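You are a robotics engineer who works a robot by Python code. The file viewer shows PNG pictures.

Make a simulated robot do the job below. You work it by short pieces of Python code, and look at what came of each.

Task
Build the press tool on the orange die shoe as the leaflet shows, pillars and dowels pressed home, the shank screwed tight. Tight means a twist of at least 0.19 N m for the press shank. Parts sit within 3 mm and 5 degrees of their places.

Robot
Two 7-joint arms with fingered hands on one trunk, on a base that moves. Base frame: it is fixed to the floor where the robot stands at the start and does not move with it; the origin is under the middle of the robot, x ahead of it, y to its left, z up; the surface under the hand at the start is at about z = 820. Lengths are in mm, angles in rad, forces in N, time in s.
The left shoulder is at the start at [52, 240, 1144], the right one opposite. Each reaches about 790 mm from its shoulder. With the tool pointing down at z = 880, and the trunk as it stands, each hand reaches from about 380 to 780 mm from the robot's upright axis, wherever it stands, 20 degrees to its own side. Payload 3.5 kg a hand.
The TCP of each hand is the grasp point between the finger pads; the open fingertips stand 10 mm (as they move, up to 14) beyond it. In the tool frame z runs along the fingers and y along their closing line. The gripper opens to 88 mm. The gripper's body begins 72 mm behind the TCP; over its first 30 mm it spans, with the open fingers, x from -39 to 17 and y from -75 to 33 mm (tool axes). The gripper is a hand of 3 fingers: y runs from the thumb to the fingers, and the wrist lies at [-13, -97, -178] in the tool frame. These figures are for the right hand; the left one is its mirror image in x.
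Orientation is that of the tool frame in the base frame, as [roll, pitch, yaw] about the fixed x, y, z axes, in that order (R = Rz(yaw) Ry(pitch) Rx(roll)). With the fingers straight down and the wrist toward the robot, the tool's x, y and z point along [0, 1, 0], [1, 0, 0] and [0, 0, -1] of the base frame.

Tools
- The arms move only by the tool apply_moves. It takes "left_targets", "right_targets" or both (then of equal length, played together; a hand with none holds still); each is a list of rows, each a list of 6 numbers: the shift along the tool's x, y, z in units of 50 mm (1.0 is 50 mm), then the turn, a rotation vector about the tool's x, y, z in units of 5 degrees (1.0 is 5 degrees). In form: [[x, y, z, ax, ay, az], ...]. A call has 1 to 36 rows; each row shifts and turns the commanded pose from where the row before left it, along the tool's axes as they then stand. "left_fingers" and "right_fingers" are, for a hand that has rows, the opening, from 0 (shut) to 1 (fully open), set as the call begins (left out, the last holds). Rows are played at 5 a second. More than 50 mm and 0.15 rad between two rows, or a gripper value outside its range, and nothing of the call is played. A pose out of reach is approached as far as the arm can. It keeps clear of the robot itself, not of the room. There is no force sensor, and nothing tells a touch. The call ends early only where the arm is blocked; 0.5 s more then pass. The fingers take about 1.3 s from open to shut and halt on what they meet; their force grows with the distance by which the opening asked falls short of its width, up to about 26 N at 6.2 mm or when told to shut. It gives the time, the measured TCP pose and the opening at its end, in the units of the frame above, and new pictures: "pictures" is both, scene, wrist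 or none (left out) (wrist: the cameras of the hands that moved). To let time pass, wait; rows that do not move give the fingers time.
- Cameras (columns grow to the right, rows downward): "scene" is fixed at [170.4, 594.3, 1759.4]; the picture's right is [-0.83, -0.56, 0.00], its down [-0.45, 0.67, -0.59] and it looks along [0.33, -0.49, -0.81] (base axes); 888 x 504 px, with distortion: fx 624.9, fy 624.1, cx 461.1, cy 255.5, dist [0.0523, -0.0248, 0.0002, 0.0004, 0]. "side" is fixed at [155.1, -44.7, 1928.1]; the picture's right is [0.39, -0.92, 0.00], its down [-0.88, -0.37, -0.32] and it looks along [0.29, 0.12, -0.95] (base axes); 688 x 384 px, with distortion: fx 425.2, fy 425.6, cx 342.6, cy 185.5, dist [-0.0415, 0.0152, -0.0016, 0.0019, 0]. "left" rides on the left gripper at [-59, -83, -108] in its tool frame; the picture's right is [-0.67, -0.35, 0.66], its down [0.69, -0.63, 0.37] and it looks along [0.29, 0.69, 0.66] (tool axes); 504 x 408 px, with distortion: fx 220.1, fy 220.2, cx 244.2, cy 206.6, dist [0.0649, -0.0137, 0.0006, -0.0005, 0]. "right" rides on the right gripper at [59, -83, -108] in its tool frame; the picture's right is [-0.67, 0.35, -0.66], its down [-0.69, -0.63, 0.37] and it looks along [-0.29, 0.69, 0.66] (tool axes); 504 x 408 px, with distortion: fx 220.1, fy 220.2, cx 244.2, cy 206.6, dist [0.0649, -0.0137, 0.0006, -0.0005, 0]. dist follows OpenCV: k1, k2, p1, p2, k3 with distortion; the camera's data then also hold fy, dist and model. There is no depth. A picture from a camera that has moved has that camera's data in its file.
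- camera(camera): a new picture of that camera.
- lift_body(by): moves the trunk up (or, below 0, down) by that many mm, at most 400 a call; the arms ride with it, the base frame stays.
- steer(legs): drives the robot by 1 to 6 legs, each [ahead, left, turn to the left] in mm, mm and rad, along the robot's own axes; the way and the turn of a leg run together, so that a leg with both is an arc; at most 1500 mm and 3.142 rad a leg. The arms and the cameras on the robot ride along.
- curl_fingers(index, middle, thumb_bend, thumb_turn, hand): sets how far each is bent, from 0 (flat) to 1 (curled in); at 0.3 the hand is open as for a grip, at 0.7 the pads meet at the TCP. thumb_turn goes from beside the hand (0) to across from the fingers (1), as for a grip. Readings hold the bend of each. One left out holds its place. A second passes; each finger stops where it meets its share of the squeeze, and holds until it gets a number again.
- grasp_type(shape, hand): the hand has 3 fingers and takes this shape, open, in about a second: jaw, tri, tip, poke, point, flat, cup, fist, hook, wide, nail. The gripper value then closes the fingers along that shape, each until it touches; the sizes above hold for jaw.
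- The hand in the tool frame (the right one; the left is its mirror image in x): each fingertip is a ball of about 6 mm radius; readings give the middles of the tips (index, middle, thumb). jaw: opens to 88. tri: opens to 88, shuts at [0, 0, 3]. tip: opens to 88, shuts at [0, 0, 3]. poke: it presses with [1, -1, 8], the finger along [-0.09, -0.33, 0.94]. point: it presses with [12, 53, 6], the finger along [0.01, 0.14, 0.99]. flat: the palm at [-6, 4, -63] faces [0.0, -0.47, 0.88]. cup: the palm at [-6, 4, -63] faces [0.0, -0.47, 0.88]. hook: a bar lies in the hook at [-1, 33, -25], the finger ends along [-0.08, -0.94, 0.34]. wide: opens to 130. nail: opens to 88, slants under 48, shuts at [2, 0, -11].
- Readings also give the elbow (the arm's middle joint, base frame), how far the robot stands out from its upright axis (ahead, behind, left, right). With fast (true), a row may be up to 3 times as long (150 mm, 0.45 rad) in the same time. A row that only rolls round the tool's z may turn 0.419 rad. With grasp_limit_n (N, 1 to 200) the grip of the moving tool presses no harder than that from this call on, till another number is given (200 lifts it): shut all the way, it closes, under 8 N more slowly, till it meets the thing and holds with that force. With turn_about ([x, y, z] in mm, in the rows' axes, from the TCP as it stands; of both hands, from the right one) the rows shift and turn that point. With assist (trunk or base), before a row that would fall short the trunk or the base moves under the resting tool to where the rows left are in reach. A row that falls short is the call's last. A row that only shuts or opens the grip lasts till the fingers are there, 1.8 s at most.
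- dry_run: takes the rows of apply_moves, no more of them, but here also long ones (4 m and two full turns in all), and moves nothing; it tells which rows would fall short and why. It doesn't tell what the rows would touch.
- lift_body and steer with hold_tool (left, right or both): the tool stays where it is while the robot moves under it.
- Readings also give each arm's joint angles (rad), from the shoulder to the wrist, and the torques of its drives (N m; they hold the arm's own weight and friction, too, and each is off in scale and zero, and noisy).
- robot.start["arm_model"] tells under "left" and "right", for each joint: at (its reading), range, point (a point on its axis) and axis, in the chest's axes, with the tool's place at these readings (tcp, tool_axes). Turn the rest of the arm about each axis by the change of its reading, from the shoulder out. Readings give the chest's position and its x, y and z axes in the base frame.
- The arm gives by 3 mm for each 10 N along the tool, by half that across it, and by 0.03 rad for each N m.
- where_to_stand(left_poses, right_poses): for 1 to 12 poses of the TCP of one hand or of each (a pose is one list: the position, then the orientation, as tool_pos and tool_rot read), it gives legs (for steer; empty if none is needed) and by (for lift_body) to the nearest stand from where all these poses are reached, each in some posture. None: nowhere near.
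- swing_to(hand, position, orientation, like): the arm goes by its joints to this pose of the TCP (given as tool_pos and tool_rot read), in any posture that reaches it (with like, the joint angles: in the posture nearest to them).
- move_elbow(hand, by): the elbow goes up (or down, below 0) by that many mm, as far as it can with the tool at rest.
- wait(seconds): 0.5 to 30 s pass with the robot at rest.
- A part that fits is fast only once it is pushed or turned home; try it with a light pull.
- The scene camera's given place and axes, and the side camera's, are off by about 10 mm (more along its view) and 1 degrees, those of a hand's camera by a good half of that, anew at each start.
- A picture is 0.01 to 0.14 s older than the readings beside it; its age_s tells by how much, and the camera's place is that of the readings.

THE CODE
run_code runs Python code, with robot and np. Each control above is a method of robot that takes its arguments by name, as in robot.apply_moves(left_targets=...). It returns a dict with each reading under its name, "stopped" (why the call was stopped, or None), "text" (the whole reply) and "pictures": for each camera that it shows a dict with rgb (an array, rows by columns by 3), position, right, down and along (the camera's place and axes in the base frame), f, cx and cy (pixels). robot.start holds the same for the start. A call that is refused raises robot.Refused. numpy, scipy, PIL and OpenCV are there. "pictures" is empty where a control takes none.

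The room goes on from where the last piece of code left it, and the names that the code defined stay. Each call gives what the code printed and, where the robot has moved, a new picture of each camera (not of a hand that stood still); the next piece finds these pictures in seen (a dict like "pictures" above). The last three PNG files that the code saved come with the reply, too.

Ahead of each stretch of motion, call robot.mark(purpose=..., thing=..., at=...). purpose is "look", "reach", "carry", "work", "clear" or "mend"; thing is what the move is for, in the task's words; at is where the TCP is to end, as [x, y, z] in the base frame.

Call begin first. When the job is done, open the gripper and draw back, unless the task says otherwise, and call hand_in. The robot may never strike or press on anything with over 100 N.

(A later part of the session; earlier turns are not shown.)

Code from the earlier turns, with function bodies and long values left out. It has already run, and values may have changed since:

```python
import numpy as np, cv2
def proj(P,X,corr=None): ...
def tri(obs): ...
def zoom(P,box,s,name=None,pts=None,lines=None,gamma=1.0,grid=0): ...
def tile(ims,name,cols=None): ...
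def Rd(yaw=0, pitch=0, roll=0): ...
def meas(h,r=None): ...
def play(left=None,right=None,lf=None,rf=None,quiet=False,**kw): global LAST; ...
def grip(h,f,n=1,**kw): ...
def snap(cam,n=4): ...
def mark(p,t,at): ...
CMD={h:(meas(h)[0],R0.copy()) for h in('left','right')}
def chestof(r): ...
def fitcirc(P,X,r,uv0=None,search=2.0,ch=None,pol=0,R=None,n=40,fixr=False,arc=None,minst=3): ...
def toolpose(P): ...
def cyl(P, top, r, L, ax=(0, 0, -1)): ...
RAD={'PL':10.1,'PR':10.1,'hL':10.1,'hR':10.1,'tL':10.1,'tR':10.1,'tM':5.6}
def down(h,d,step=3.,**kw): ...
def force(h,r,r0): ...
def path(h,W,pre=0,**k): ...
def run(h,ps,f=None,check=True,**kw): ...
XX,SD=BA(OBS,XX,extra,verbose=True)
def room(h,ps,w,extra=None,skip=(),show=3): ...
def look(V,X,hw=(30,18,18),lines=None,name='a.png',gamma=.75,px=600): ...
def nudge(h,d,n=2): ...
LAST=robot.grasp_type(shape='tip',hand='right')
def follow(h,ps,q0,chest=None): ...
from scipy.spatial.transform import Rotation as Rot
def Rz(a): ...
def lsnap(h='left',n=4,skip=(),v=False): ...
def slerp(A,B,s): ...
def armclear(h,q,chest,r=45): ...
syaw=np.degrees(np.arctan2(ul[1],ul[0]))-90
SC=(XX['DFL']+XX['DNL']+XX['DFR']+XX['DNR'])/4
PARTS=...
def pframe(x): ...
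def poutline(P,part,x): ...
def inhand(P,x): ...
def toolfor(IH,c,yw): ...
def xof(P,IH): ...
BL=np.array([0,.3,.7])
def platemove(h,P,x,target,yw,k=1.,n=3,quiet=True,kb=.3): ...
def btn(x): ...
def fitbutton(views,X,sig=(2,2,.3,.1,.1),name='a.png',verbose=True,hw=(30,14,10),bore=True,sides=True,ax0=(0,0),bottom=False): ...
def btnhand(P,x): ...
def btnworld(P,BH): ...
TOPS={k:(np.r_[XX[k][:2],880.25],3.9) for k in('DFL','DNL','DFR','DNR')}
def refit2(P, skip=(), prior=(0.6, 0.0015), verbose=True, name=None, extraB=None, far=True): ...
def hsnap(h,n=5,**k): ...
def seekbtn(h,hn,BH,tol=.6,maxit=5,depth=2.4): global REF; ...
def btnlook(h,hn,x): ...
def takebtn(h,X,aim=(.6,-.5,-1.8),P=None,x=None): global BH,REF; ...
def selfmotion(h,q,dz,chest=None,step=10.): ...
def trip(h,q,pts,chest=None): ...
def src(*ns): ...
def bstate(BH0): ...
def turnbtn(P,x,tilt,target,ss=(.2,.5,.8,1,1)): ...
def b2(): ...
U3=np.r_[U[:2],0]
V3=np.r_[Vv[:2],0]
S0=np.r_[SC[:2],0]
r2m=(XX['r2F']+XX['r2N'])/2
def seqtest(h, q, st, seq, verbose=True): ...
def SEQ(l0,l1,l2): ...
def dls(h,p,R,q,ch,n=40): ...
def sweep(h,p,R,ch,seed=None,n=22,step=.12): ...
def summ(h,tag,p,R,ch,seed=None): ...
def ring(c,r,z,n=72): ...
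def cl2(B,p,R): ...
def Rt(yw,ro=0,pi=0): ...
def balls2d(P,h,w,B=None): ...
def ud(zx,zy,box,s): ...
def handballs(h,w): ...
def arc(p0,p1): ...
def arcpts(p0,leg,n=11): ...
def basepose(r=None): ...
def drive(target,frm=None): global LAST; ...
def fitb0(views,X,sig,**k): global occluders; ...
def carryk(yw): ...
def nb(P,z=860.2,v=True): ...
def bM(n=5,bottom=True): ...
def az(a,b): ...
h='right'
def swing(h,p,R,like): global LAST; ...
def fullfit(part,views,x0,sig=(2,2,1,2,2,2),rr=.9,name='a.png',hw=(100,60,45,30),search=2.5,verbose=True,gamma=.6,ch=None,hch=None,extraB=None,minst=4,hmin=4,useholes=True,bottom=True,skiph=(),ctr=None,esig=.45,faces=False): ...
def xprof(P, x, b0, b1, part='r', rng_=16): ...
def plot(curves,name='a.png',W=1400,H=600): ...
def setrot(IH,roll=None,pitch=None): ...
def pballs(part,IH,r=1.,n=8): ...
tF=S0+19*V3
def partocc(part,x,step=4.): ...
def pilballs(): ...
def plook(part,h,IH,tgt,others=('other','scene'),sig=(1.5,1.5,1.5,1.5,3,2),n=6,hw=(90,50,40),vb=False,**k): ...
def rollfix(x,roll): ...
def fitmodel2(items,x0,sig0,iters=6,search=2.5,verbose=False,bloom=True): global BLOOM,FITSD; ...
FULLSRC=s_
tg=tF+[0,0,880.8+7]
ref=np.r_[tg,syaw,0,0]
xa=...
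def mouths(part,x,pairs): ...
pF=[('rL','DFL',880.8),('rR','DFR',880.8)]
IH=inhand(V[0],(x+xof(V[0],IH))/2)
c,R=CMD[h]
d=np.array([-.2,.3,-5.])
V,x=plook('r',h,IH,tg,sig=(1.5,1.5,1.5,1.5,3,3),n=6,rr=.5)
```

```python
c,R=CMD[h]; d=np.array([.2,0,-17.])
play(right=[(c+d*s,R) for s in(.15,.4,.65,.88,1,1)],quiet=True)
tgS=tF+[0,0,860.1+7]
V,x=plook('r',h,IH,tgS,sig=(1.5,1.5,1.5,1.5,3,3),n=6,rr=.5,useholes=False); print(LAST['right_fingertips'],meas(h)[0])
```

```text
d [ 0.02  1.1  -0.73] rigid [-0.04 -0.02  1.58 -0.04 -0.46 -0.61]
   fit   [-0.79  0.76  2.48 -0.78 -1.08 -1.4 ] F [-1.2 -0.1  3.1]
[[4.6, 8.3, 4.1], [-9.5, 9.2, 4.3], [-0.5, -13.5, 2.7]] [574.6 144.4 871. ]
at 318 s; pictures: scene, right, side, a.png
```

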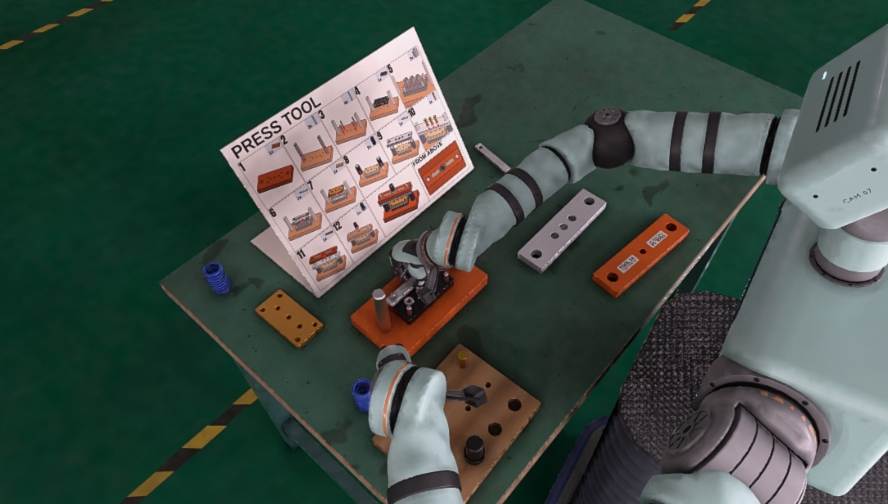

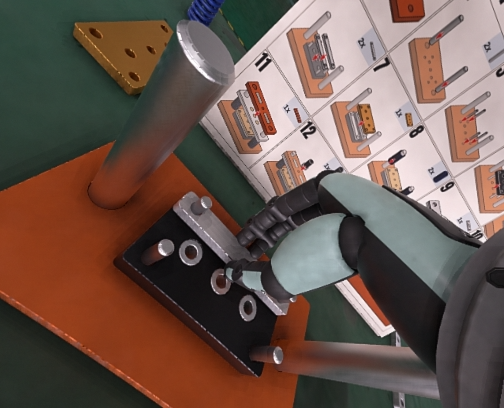

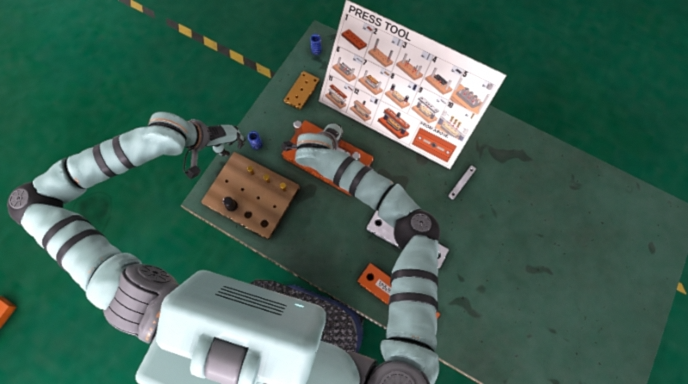

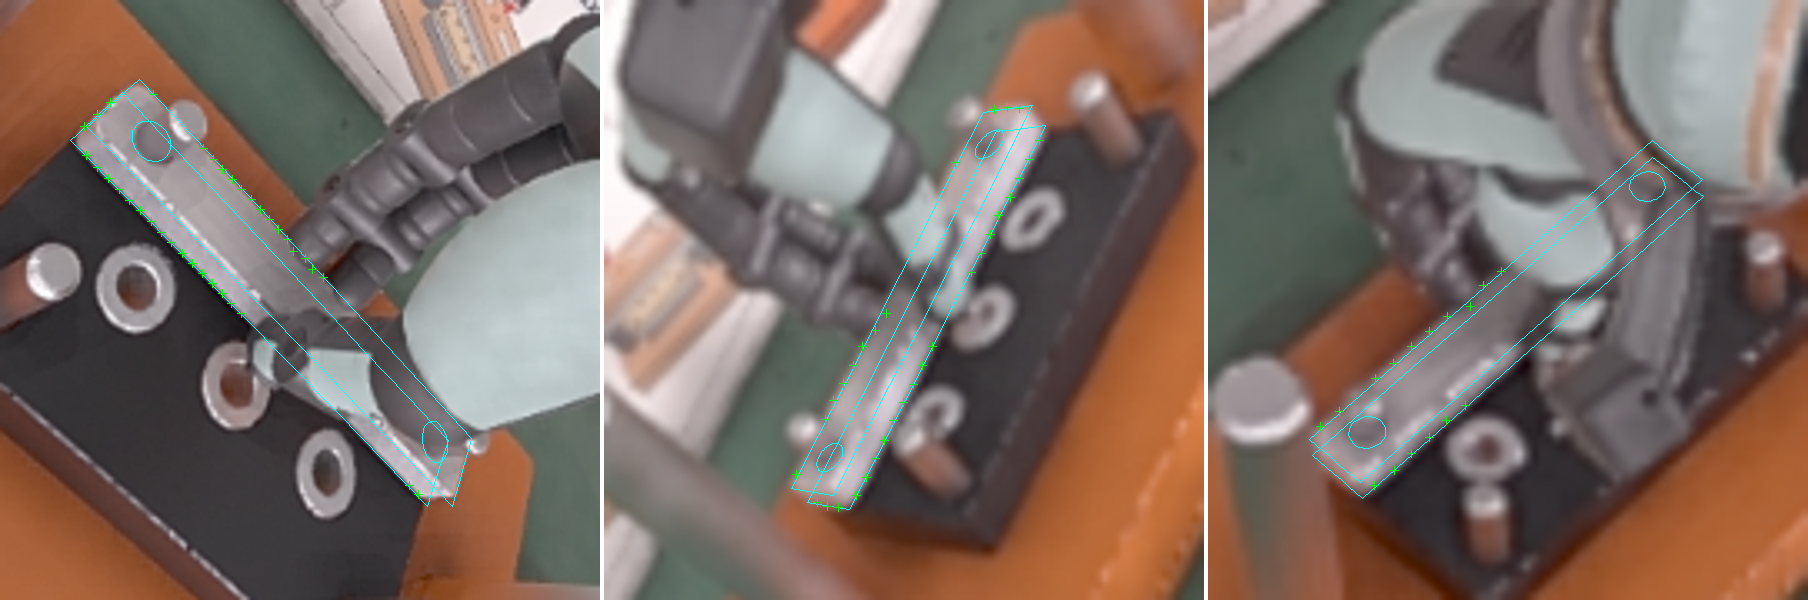

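```python
mark('clear','guide rail',meas(h)[0]+[0,0,100])
c,R=CMD[h]; r=play(right=[(c+[0,0,.8],R),(c+[0,0,1.5],R),(c+[0,0,3],R)],rf=.34)
def seatlook(part,x0,hs,sig=(.3,.3,2,.3,2,2),hw=(90,50,40),n=6,**k):
    ob=np.r_[partocc(part,x0),pilballs()]; V=[refit2(snap(a,n),extraB=ob,verbose=False) if a in('left','right') else snap(a,n) for a in hs]
    x=fullfit(part,V,x0,sig=sig,hw=hw,verbose=False,extraB=pilballs(),**k); print('seat',(x-x0).round(2),FITSD.round(2)); return V,x
V,x=seatlook('r',np.r_[tgS,syaw,0,0],('right','left','scene'),rr=.5,useholes=False)
```

```text
right t 319.9 pos [572.8 146.5 874. ] meas-cmd [-1.   2.   0.3] rot err deg [-0.17 -0.08 -0.05] w 30.9 tips [[4.6, 20.9, 4.8], [-8.5, 21.0, 2.5], [0.1, -21.8, 1.9]]
   q [1.503, 0.202, -1.319, 1.208, 1.213, -1.674, 2.009] tau [14.64, 1.48, 5.67, 1.41, -0.41, -0.13, 0.02] elb [372.8, -128.2, 1091.6] chest [21.4, 49.8, 1150.8]
seat [-0.01  0.13  1.58 -0.18 -0.28 -0.24] [0.23 0.21 0.3  0.25 0.46 1.64]
at 320 s; pictures: scene, right, side, a.png
```

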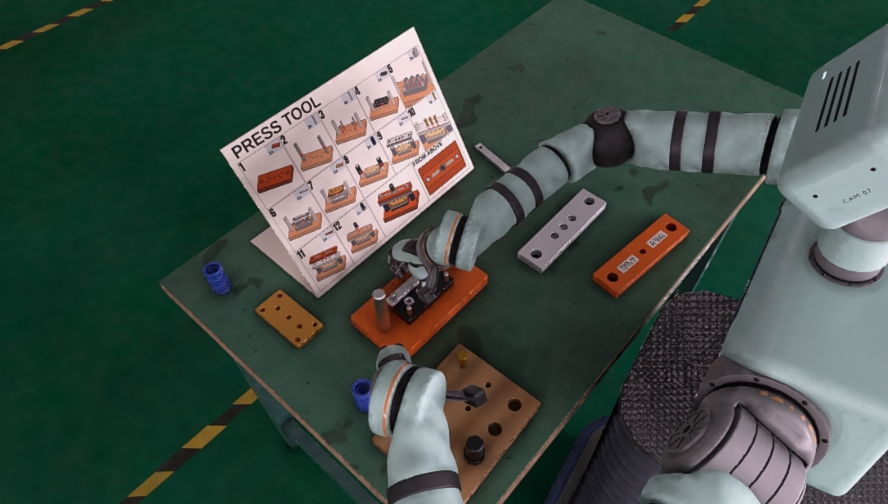

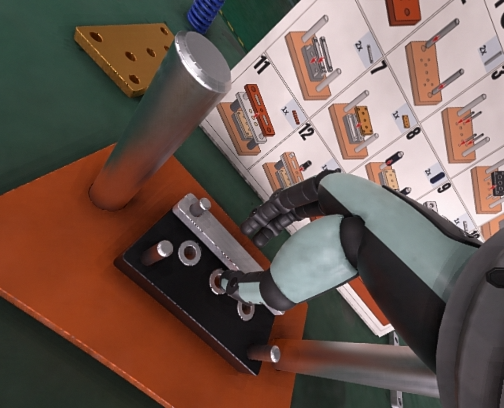

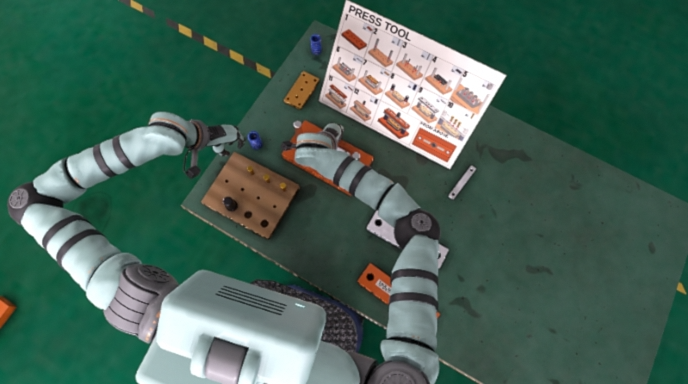

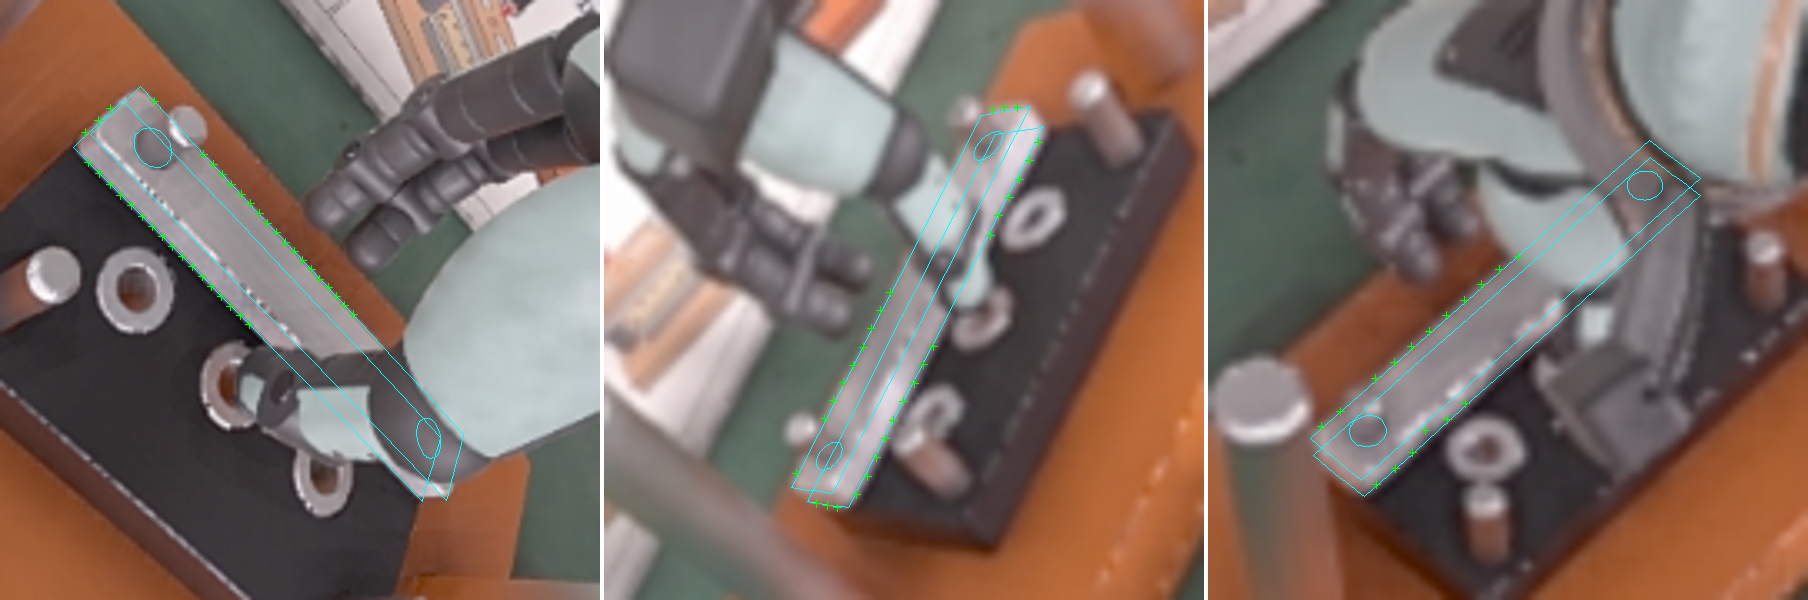

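```python
t,Q=toolpose(V[0]); c,R=CMD[h]; mark('work','guide rail',tF+[0,0,876])
d=np.r_[(tF+Q@[1.,.5,0]-t)[:2],0]; print(d,t)
play(right=[(c+d*.5+[0,0,5],R),(c+d+[0,0,8.5],R)],quiet=True)
grip(h,0,2,grasp_limit_n=20); REF=LAST
for dz in(5.5,3):
    down(h,dz,quiet=True); print('F',force(h,LAST,REF),meas(h)[0],LAST['right_fingertips'])
    V,x=seatlook('r',np.r_[tgS,syaw,0,0],('right','left','scene'),rr=.5,useholes=False)
    if force(h,LAST,REF)[2]>12: break
```

```text
[-1.96758222  0.28340396  0.        ] [573.10769833 145.24497255 873.92436764]
right t 322.7 pos [571.1 144.4 882.5] meas-cmd [-0.8 -0.4  0.3] rot err deg [-0.16 -0.03  0.01] w 0.0 tips [[5.9, 0.7, 2.5], [-10.0, 0.0, 3.6], [-0.5, -4.2, 1.9]]
   q [1.511, 0.213, -1.309, 1.229, 1.23, -1.696, 2.018] tau [14.67, 2.09, 5.74, 1.66, -0.4, -0.16, 0.06] elb [377.1, -130.7, 1095.3] chest [21.5, 49.8, 1150.8]
F [-0.4 -0.6  2.3] [571.6 144.8 878.2] [[4.4, -1.8, 2.9], [-10.3, 0.0, 2.6], [-1.9, 0.2, 1.2]]
seat [-0.21  0.2   1.94 -0.17 -0.26  0.15] [0.22 0.21 0.29 0.24 0.46 1.63]
F [0.1 0.6 6.5] [571.5 144.8 877.8] [[4.4, -1.8, 2.9], [-10.3, 0.0, 2.6], [-1.7, 0.4, 0.3]]
seat [-0.17 -0.03  1.81 -0.21 -0.23 -0.36] [0.22 0.21 0.29 0.24 0.46 1.64]
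at 325 s; pictures: scene, right, side, a.png
```

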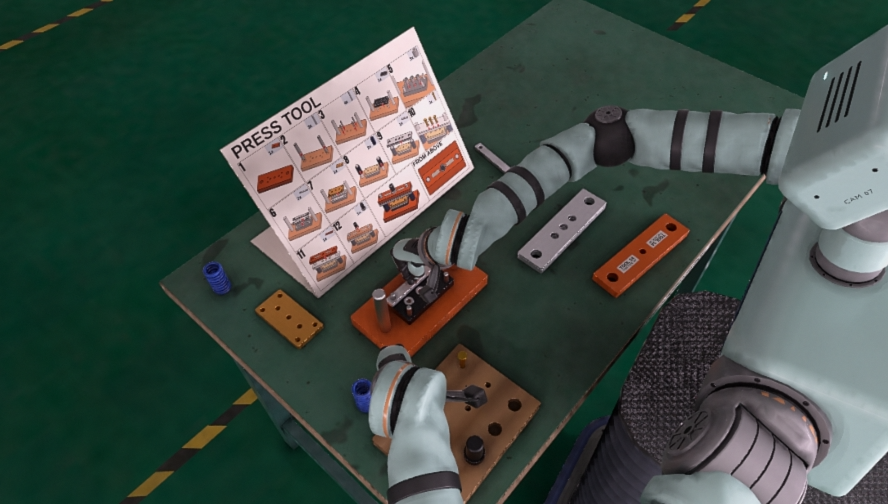

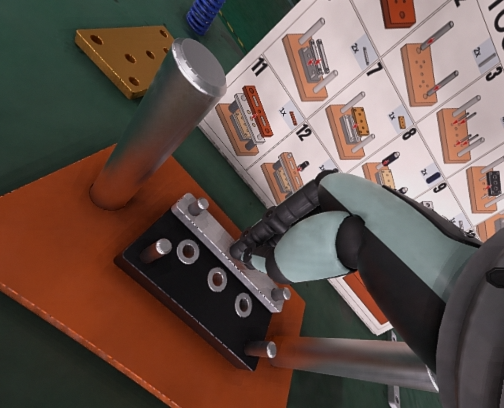

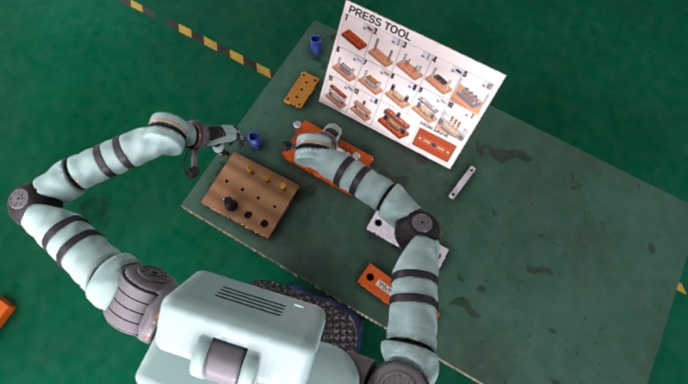

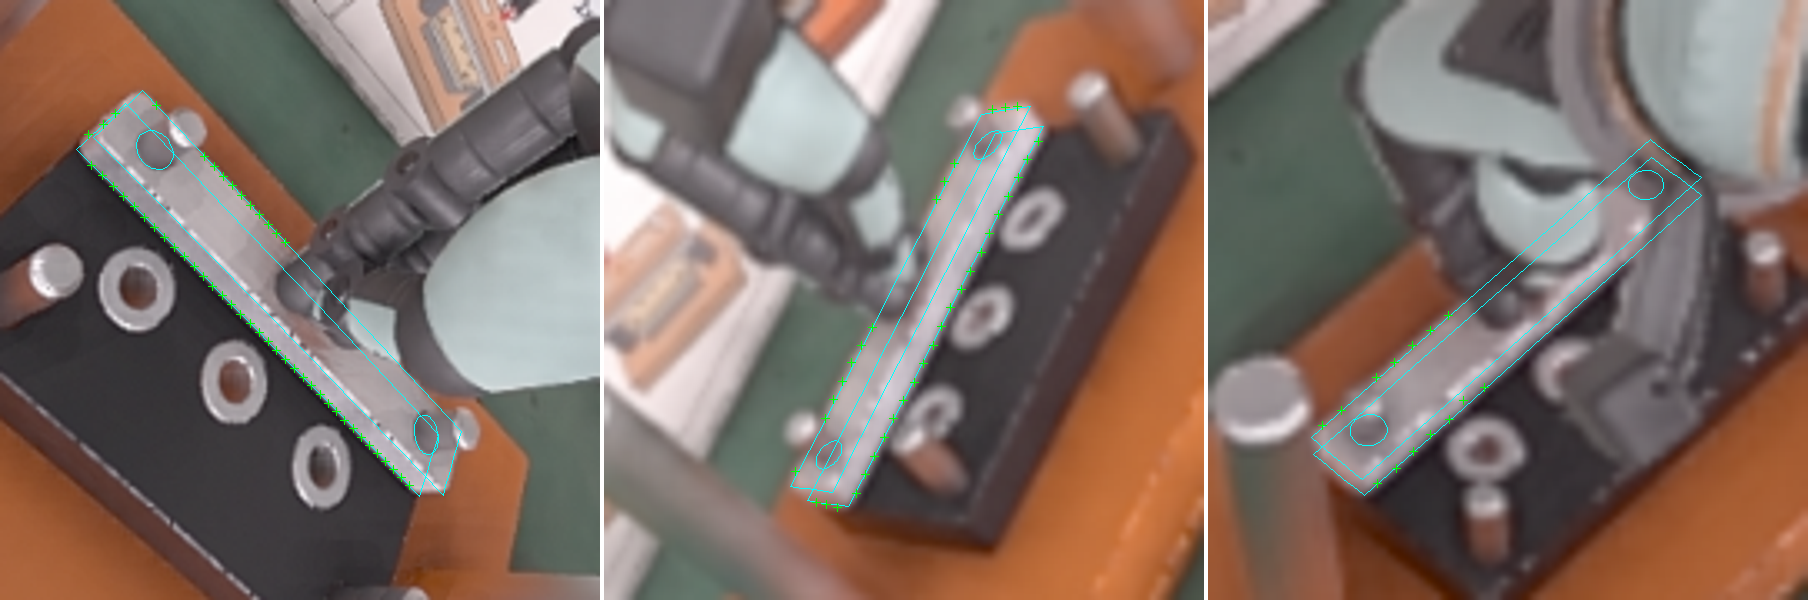

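```python
xk=np.r_[SC[:2]+[-.19,-.12],860.1,syaw,0,0]; xr_=np.r_[tgS+[0,0,1.8],syaw,0,0]
P=V[0]
ims=[]
for X,w in((S0+55*U3+20*V3+[0,0,862],28),(S0-55*U3+15*V3+[0,0,862],28)):
    u=proj(P,X).round(); ims.append(zoom(P,(u[0]-w,u[1]-w,u[0]+w,u[1]+w),450/w,lines=poutline(P,'k',xk)[-2:]+poutline(P,'r',xr_),gamma=.45))
tile(ims,'a.png')
ims=[]
for X,w in((S0+55*U3-28*V3+[0,0,855],28),(S0-55*U3-28*V3+[0,0,855],28)):
    u=proj(P,X).round(); ims.append(zoom(P,(u[0]-w,u[1]-w,u[0]+w,u[1]+w),450/w,lines=poutline(P,'k',xk)[-2:],gamma=.45))
tile(ims,'b.png')
for k in('kL','kM','kR'):
    ob=[]
    for Q_ in V:
        F=fitcirc(Q_,TOPS[k][0],8.05,pol=-1,ch=BL,minst=8)
        if F is not None and F['rms']<.3: ob.append((Q_,F['uv']))
    if len(ob)>1: print(k,[o[0]['name'] for o in ob],tri(ob))
print(V[0]['d'],V[1]['d'])
```

```text
kL ['right', 'left', 'scene'] (array([555.10337137, 175.06151565, 860.74184016]), array([ 0.08, -0.06, -0.01,  0.07,  0.2 ,  0.16]))
kM ['right', 'left', 'scene'] (array([551.18733792, 147.31477292, 860.87997622]), array([ 0.07,  0.07, -0.09,  0.16,  0.  ,  0.02]))
kR ['right', 'left', 'scene'] (array([547.59154626, 119.47466535, 860.54011435]), array([ 0.14,  0.03,  0.02,  0.18, -0.02,  0.12]))
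[-0.20396811 -0.13248056 -0.24976029 -0.00097137 -0.00004705  0.00066218] [ 0.15889957 -0.83569201 -0.12685531  0.00070072  0.00047653  0.00039811]
at 325 s; pictures: a.png, b.png
```

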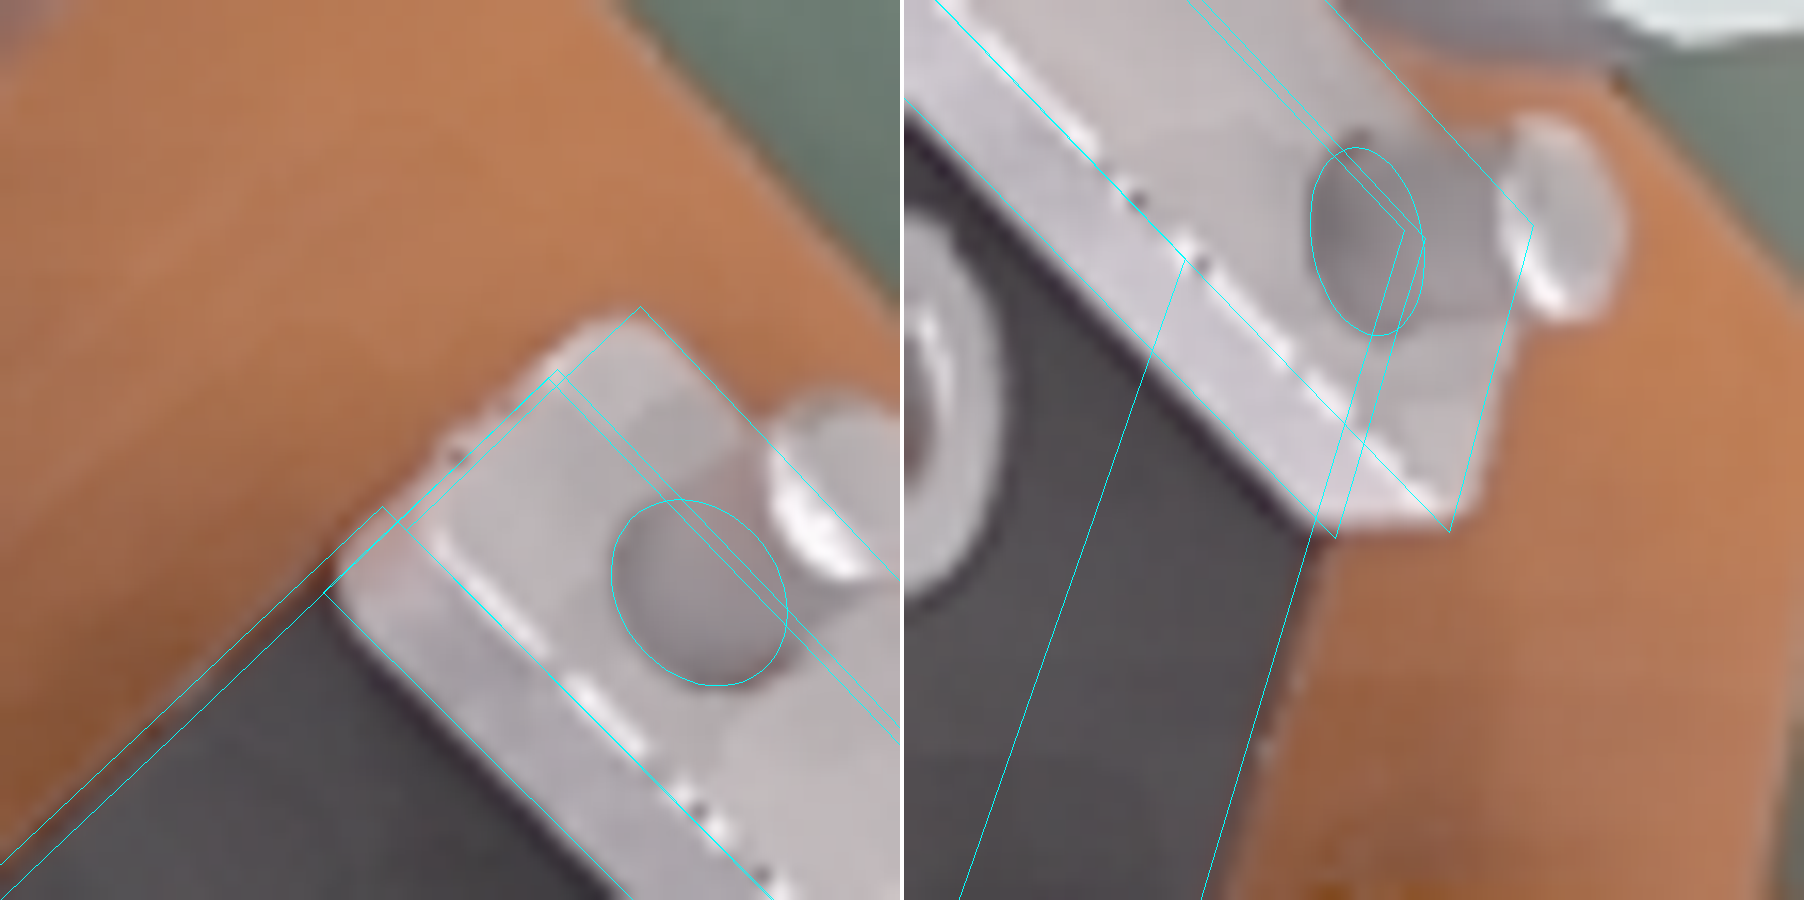

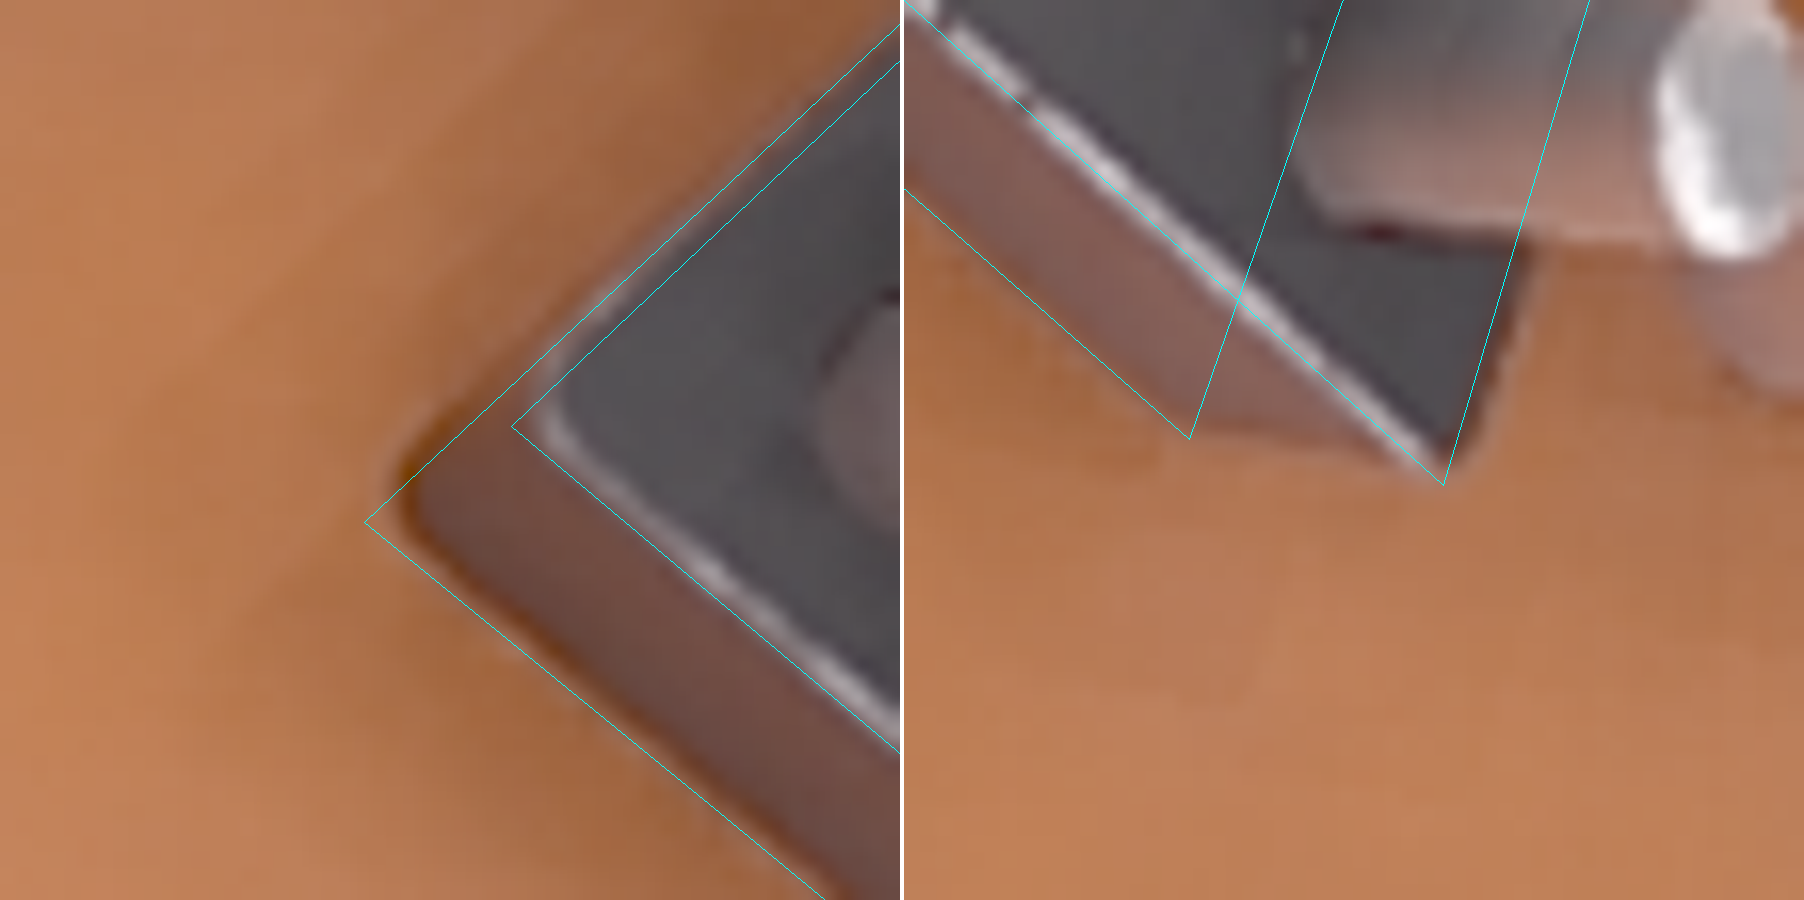

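```python
PARTS['r'].update(W=16.,T=8.); PARTS['k']['T']=16
for k,X in zip(('kL','kM','kR'),([555.1,175.0],[551.2,147.25],[547.45,119.5])): TOPS[k]=(np.r_[X,860.7],8.05)
FULLSRC=FULLSRC.replace("l=np.array([a,b,0])+r*e","l=np.array([a,b,-.45])+r*e"); exec(FULLSRC)
S1=S0+[-.25,.05,0]
xr2=np.r_[r2m[:2],827.95,73.5,0,0]; Rr=Rd(73.5); g=np.r_[xr2[:2],830.]-Rr@[-1,-1.5,0]; hov=g+[0,0,14]-[0,1,0]
c,R=CMD[h]
W=[(c+[0,0,40],R,15),(np.array([575,130,985.]),Rd(-2),35),(np.array([585,-30,985.]),Rd(35),70),(hov+[-8,10,75],Rd(70),45),(hov,Rr)]
ps=path(h,W,v=42); print(len(ps)); room(h,ps,32,show=5); Qs=follow(h,ps,LAST['right_joint angles']); print(Qs[-1].round(2)); print([round(armclear(h,q,chestof(LAST))[0]) for q in Qs])
mark('reach','guide rail',g)
r=run(h,ps,f=.34)
P=lsnap('right',5,v=True); t,Q=toolpose(P); xr2=fullfit('r',[P],xr2,sig=(2,2,.05,1,.05,.05),rr=.8,bottom=False,hw=(110,)); print('rail in tool',(Q.T@(xr2[:3]-t)).round(2))
```

```text
17
room [('leaflet', 22.6), ('pilR', 27.9), ('DNR', 33.3), ('DFR', 34.5), ('DFL', 34.7)]
[ 1.08  0.81 -0.73  0.85  2.18 -1.48 -0.81]
[98, 118, 147, 171, 175, 176, 183, 196, 213, 233, 210, 189, 176, 165, 154, 145, 141]
right t 329.4 pos [ 625.3 -221.   846.1] meas-cmd [-1.6 -1.9  2.1] rot err deg [ 0.03 -0.01  0.14] w 29.0 tips [[5.4, 20.9, 4.0], [-9.6, 20.4, 3.1], [-0.1, -22.6, 1.8]]
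   q [1.059, 0.829, -0.7, 0.901, 2.168, -1.492, -0.778] tau [14.53, 5.93, 4.62, 2.74, 0.22, 0.16, 0.08] elb [323.8, -346.9, 1050.1] chest [22.2, 49.0, 1150.8]
right 383 ['r2N']
r fit [ 627.22 -220.18  827.95   73.45   -0.      0.  ] [('ri', 46)]
rail in tool [-2.    1.19 17.61]
at 329 s; pictures: scene, right, side, a.png
```

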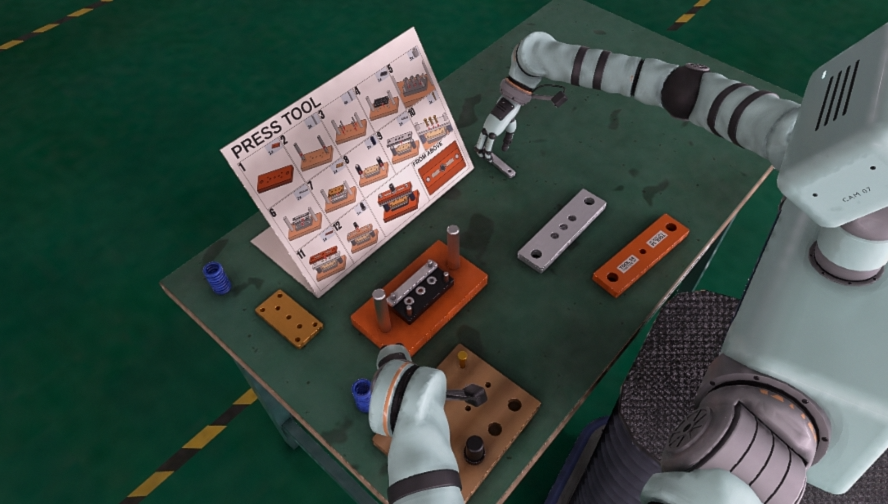

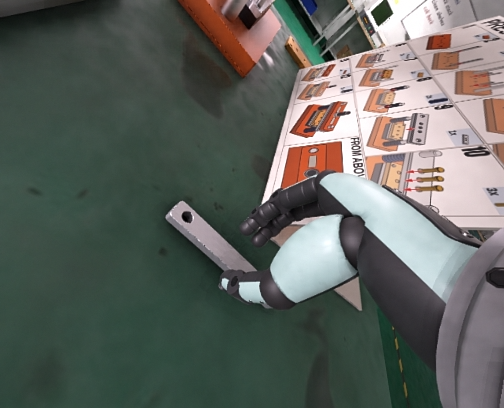

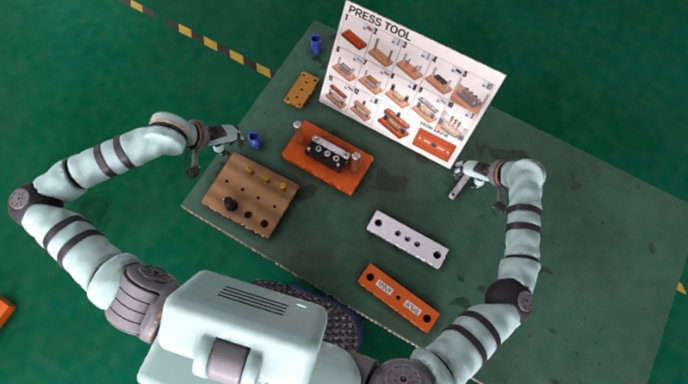

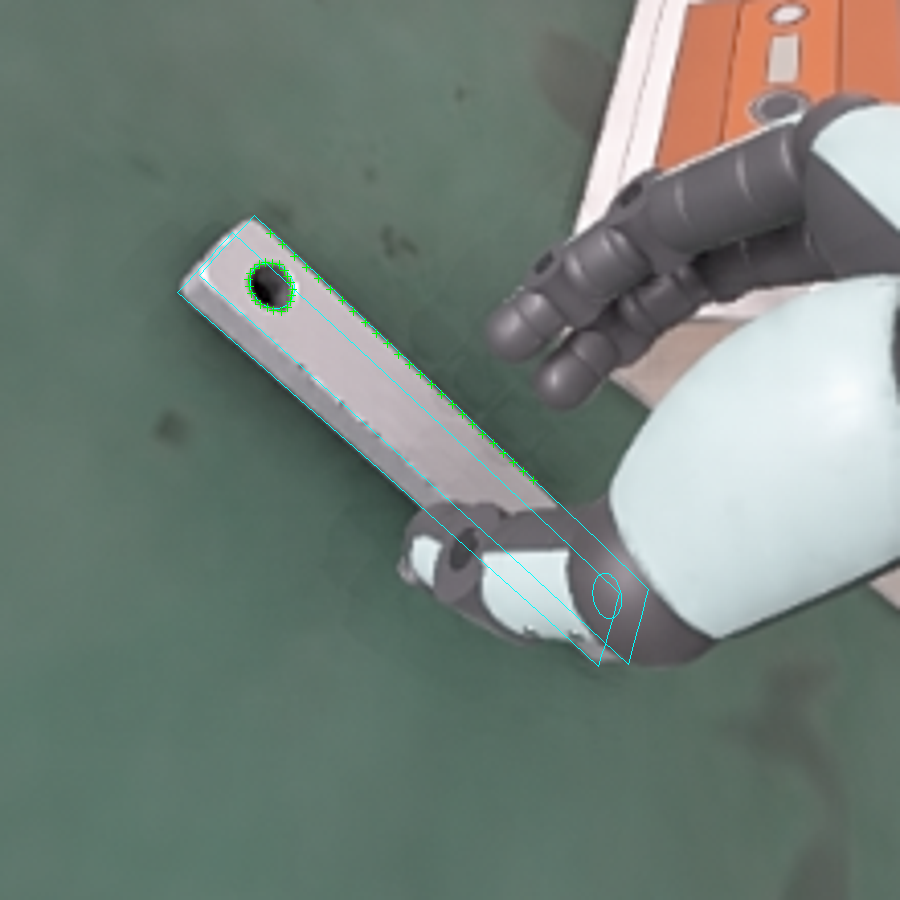

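```python
c,R=CMD[h]; d=Q@(Q.T@(xr2[:3]-t)-np.array([-1,-1,1.5])); REF=LAST; print(d)
run(h,[(c+d*np.array([min(1,s*1.8),min(1,s*1.8),s]),R) for s in(.3,.65,.9,1,1)],quiet=True)
P=lsnap('right',4); t,Q=toolpose(P); tt=Q.T@(xr2[:3]-t); F=force(h,LAST,REF); print('rail in tool',tt.round(2),'F',F,t)
if tt[2]>2.6 and F[2]<2.5: nudge(h,[0,0,-(tt[2]-1.6)]); print(force(h,LAST,REF),meas(h)[0])
grip(h,0,5,grasp_limit_n=13)
RAD.pop('r2N',None); RAD.pop('r2F',None)
mark('carry','guide rail',S0-19*V3+[0,0,871])
c,R=CMD[h]; r=play(right=[(c+[0,0,4],R),(c+[0,0,10],R),(c+[0,0,15],R)])
P=lsnap('right',6); Ps=snap('scene',6); tp=LAST['right_fingertips']; yc=((tp[0][1]+tp[1][1])/2+tp[2][1])/2
IH=(np.array([-1,yc-.8,2.]),Rd(0).T)
x1=fullfit('r',[P,Ps],xof(P,IH),sig=(1.5,1.5,1.5,3,3,3),rr=.8,search=3.5,hw=(90,35)); IH=inhand(P,x1); print(IH[0].round(2),np.degrees(Rot.from_matrix(Rd(0)@IH[1]).as_rotvec()).round(2))
```

```text
[  1.57035214   1.8234476  -16.11001424]
rail in tool [ 0.4  -2.85  2.33] F [0.1 0.3 0.1] [ 628.4008156  -217.5620361   830.28455446]
right t 332.3 pos [ 629.1 -217.3  830. ] meas-cmd [ 0.6 -0.   2.1] rot err deg [ 0.03 -0.01  0.14] w 10.2 tips [[5.7, 8.2, 4.2], [-9.0, 9.9, 3.1], [-0.4, -14.5, 2.0]]
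   q [1.058, 0.787, -0.698, 0.838, 2.149, -1.475, -0.826] tau [13.63, 6.53, 4.19, 3.08, 0.15, 0.04, 0.07] elb [327.7, -332.0, 1046.0] chest [22.2, 49.1, 1150.7]
right t 333.3 pos [ 628.4 -217.4  843.4] meas-cmd [-0.1 -0.1  0.5] rot err deg [ 0.03 -0.01  0.14] w 10.1 tips [[5.7, 8.2, 4.2], [-9.0, 9.9, 3.1], [-0.4, -14.5, 2.0]]
   q [1.063, 0.81, -0.696, 0.881, 2.155, -1.487, -0.785] tau [15.41, 6.49, 5.12, 2.79, 0.4, 0.13, 0.01] elb [323.0, -337.5, 1050.6] chest [22.2, 49.0, 1150.7]
r fit [ 627.56 -220.03  840.06   76.04    0.5    -0.88] [('ri', 62), ('sc', 30)]
[-0.36 -2.81  2.86] [-0.77 -0.68  2.41]
at 333 s; pictures: scene, right, side, a.png
```

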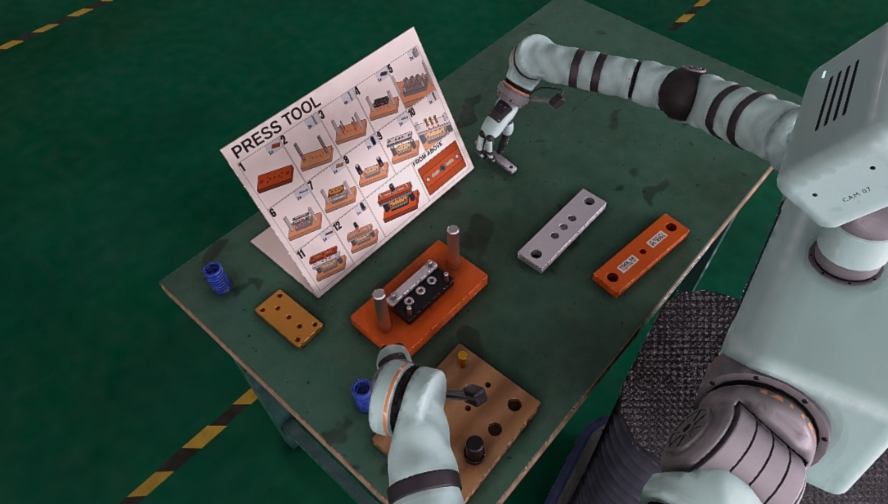

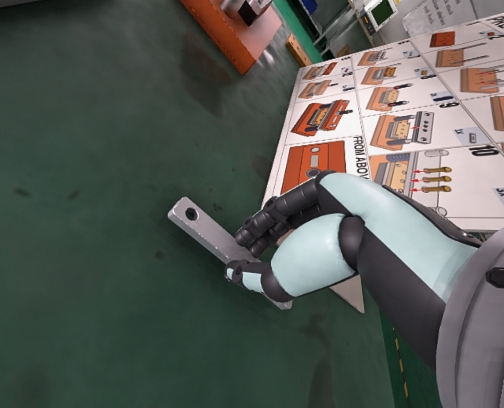

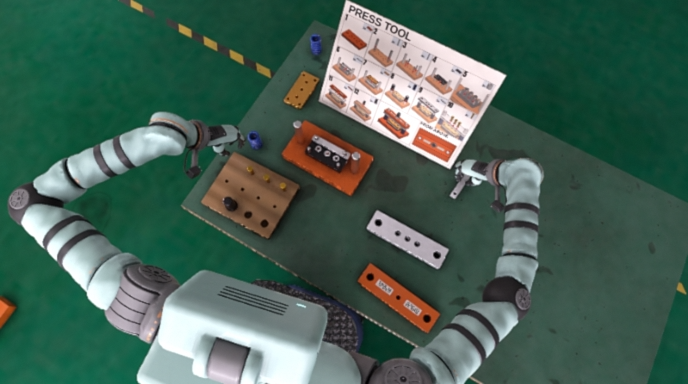

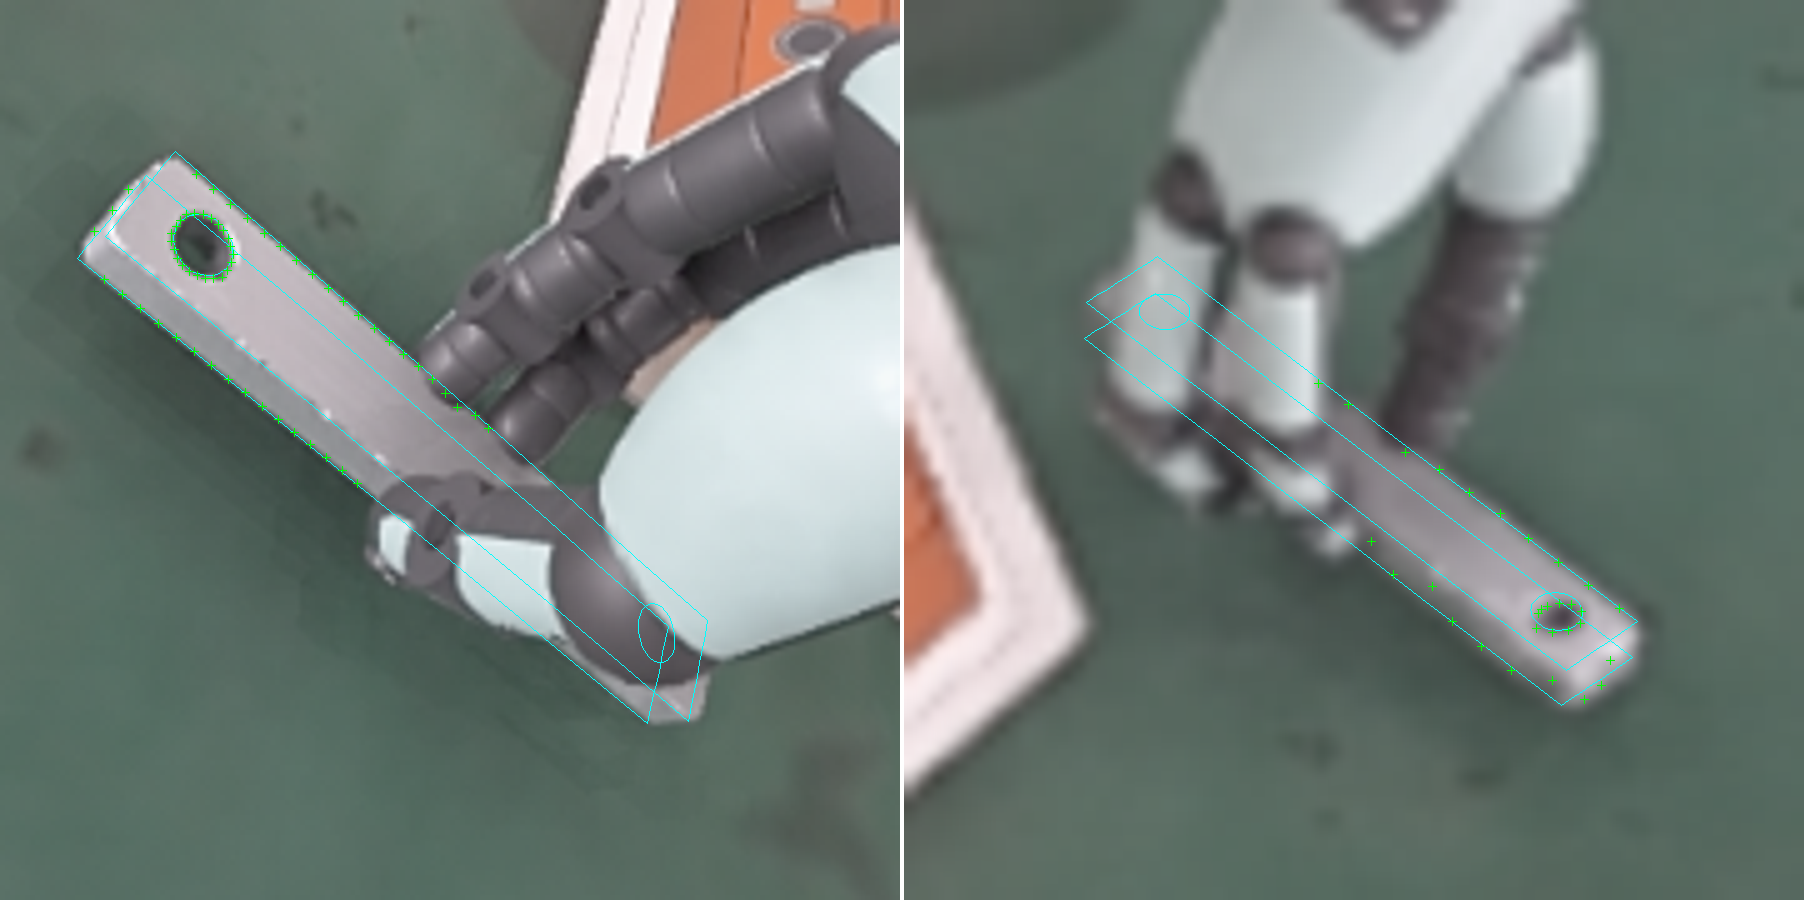

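```python
tN=S1-19*V3; tg=tN+[0,0,881+8]; ce,Re=toolfor(IH,tg+[0,0,5],syaw); ce=ce-np.array([0,.8,-1.5]); c,R=CMD[h]
W=[(c+[-15,5,70],Rz(-6)@R,45),(np.array([550,-20,1003.]),slerp(R,Re,.68),70),(np.r_[ce[:2]+[0,-8],987.],Re,35),(ce+[0,0,30],Re,18),(ce,Re)]
ps=path(h,W,v=40); print(len(ps)); v=room(h,ps,16,extra=pballs('r',IH),show=6); Qs=follow(h,ps,LAST['right_joint angles']); print(Qs[-1].round(2))
for k in('DFL','DFR'): pass
pN=[('rL','DNL',881),('rR','DNR',881)]
if v>3:
    r=run(h,ps); REF=LAST
    V,x=plook('r',h,IH,tg,sig=(1.5,1.5,1.5,2,3,2),n=8,rr=.8); print(mouths('r',x,pN),LAST['right_fingertips'])
```

```text
18
room [('DNL', 6.7), ('DNR', 6.8), ('pilR', 15.3), ('pilL', 21.8), ('leaflet', 25.6), ('DFL', 26.0)]
[ 1.59  0.23 -1.38  1.35  1.39 -1.82  2.29]
right t 337.8 pos [534.2 149.2 898.2] meas-cmd [-1.3  0.3 -0.1] rot err deg [-0.08  0.22  0.14] w 8.0 tips [[3.7, 8.8, 3.8], [-10.2, 9.7, 4.5], [-0.4, -14.5, 2.0]]
   q [1.597, 0.244, -1.386, 1.377, 1.405, -1.822, 2.3] tau [14.36, 2.82, 6.27, 1.31, -0.5, -0.23, 0.06] elb [382.7, -128.4, 1122.1] chest [22.1, 49.1, 1149.6]
d [-0.1  -0.08 -0.78] rigid [-1.8  -0.26  6.56  0.01 -0.04  0.25]
   fit   [-2.6  -0.39  9.15 -1.65  0.26  4.9 ] F [0. 0. 0.]
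{'rL': [-2.33, -0.53, 8.74], 'rR': [-4.85, -0.19, 9.61]} [[3.7, 8.8, 3.8], [-10.2, 9.7, 4.5], [-0.4, -14.5, 2.0]]
at 338 s; pictures: scene, right, side, a.png
```

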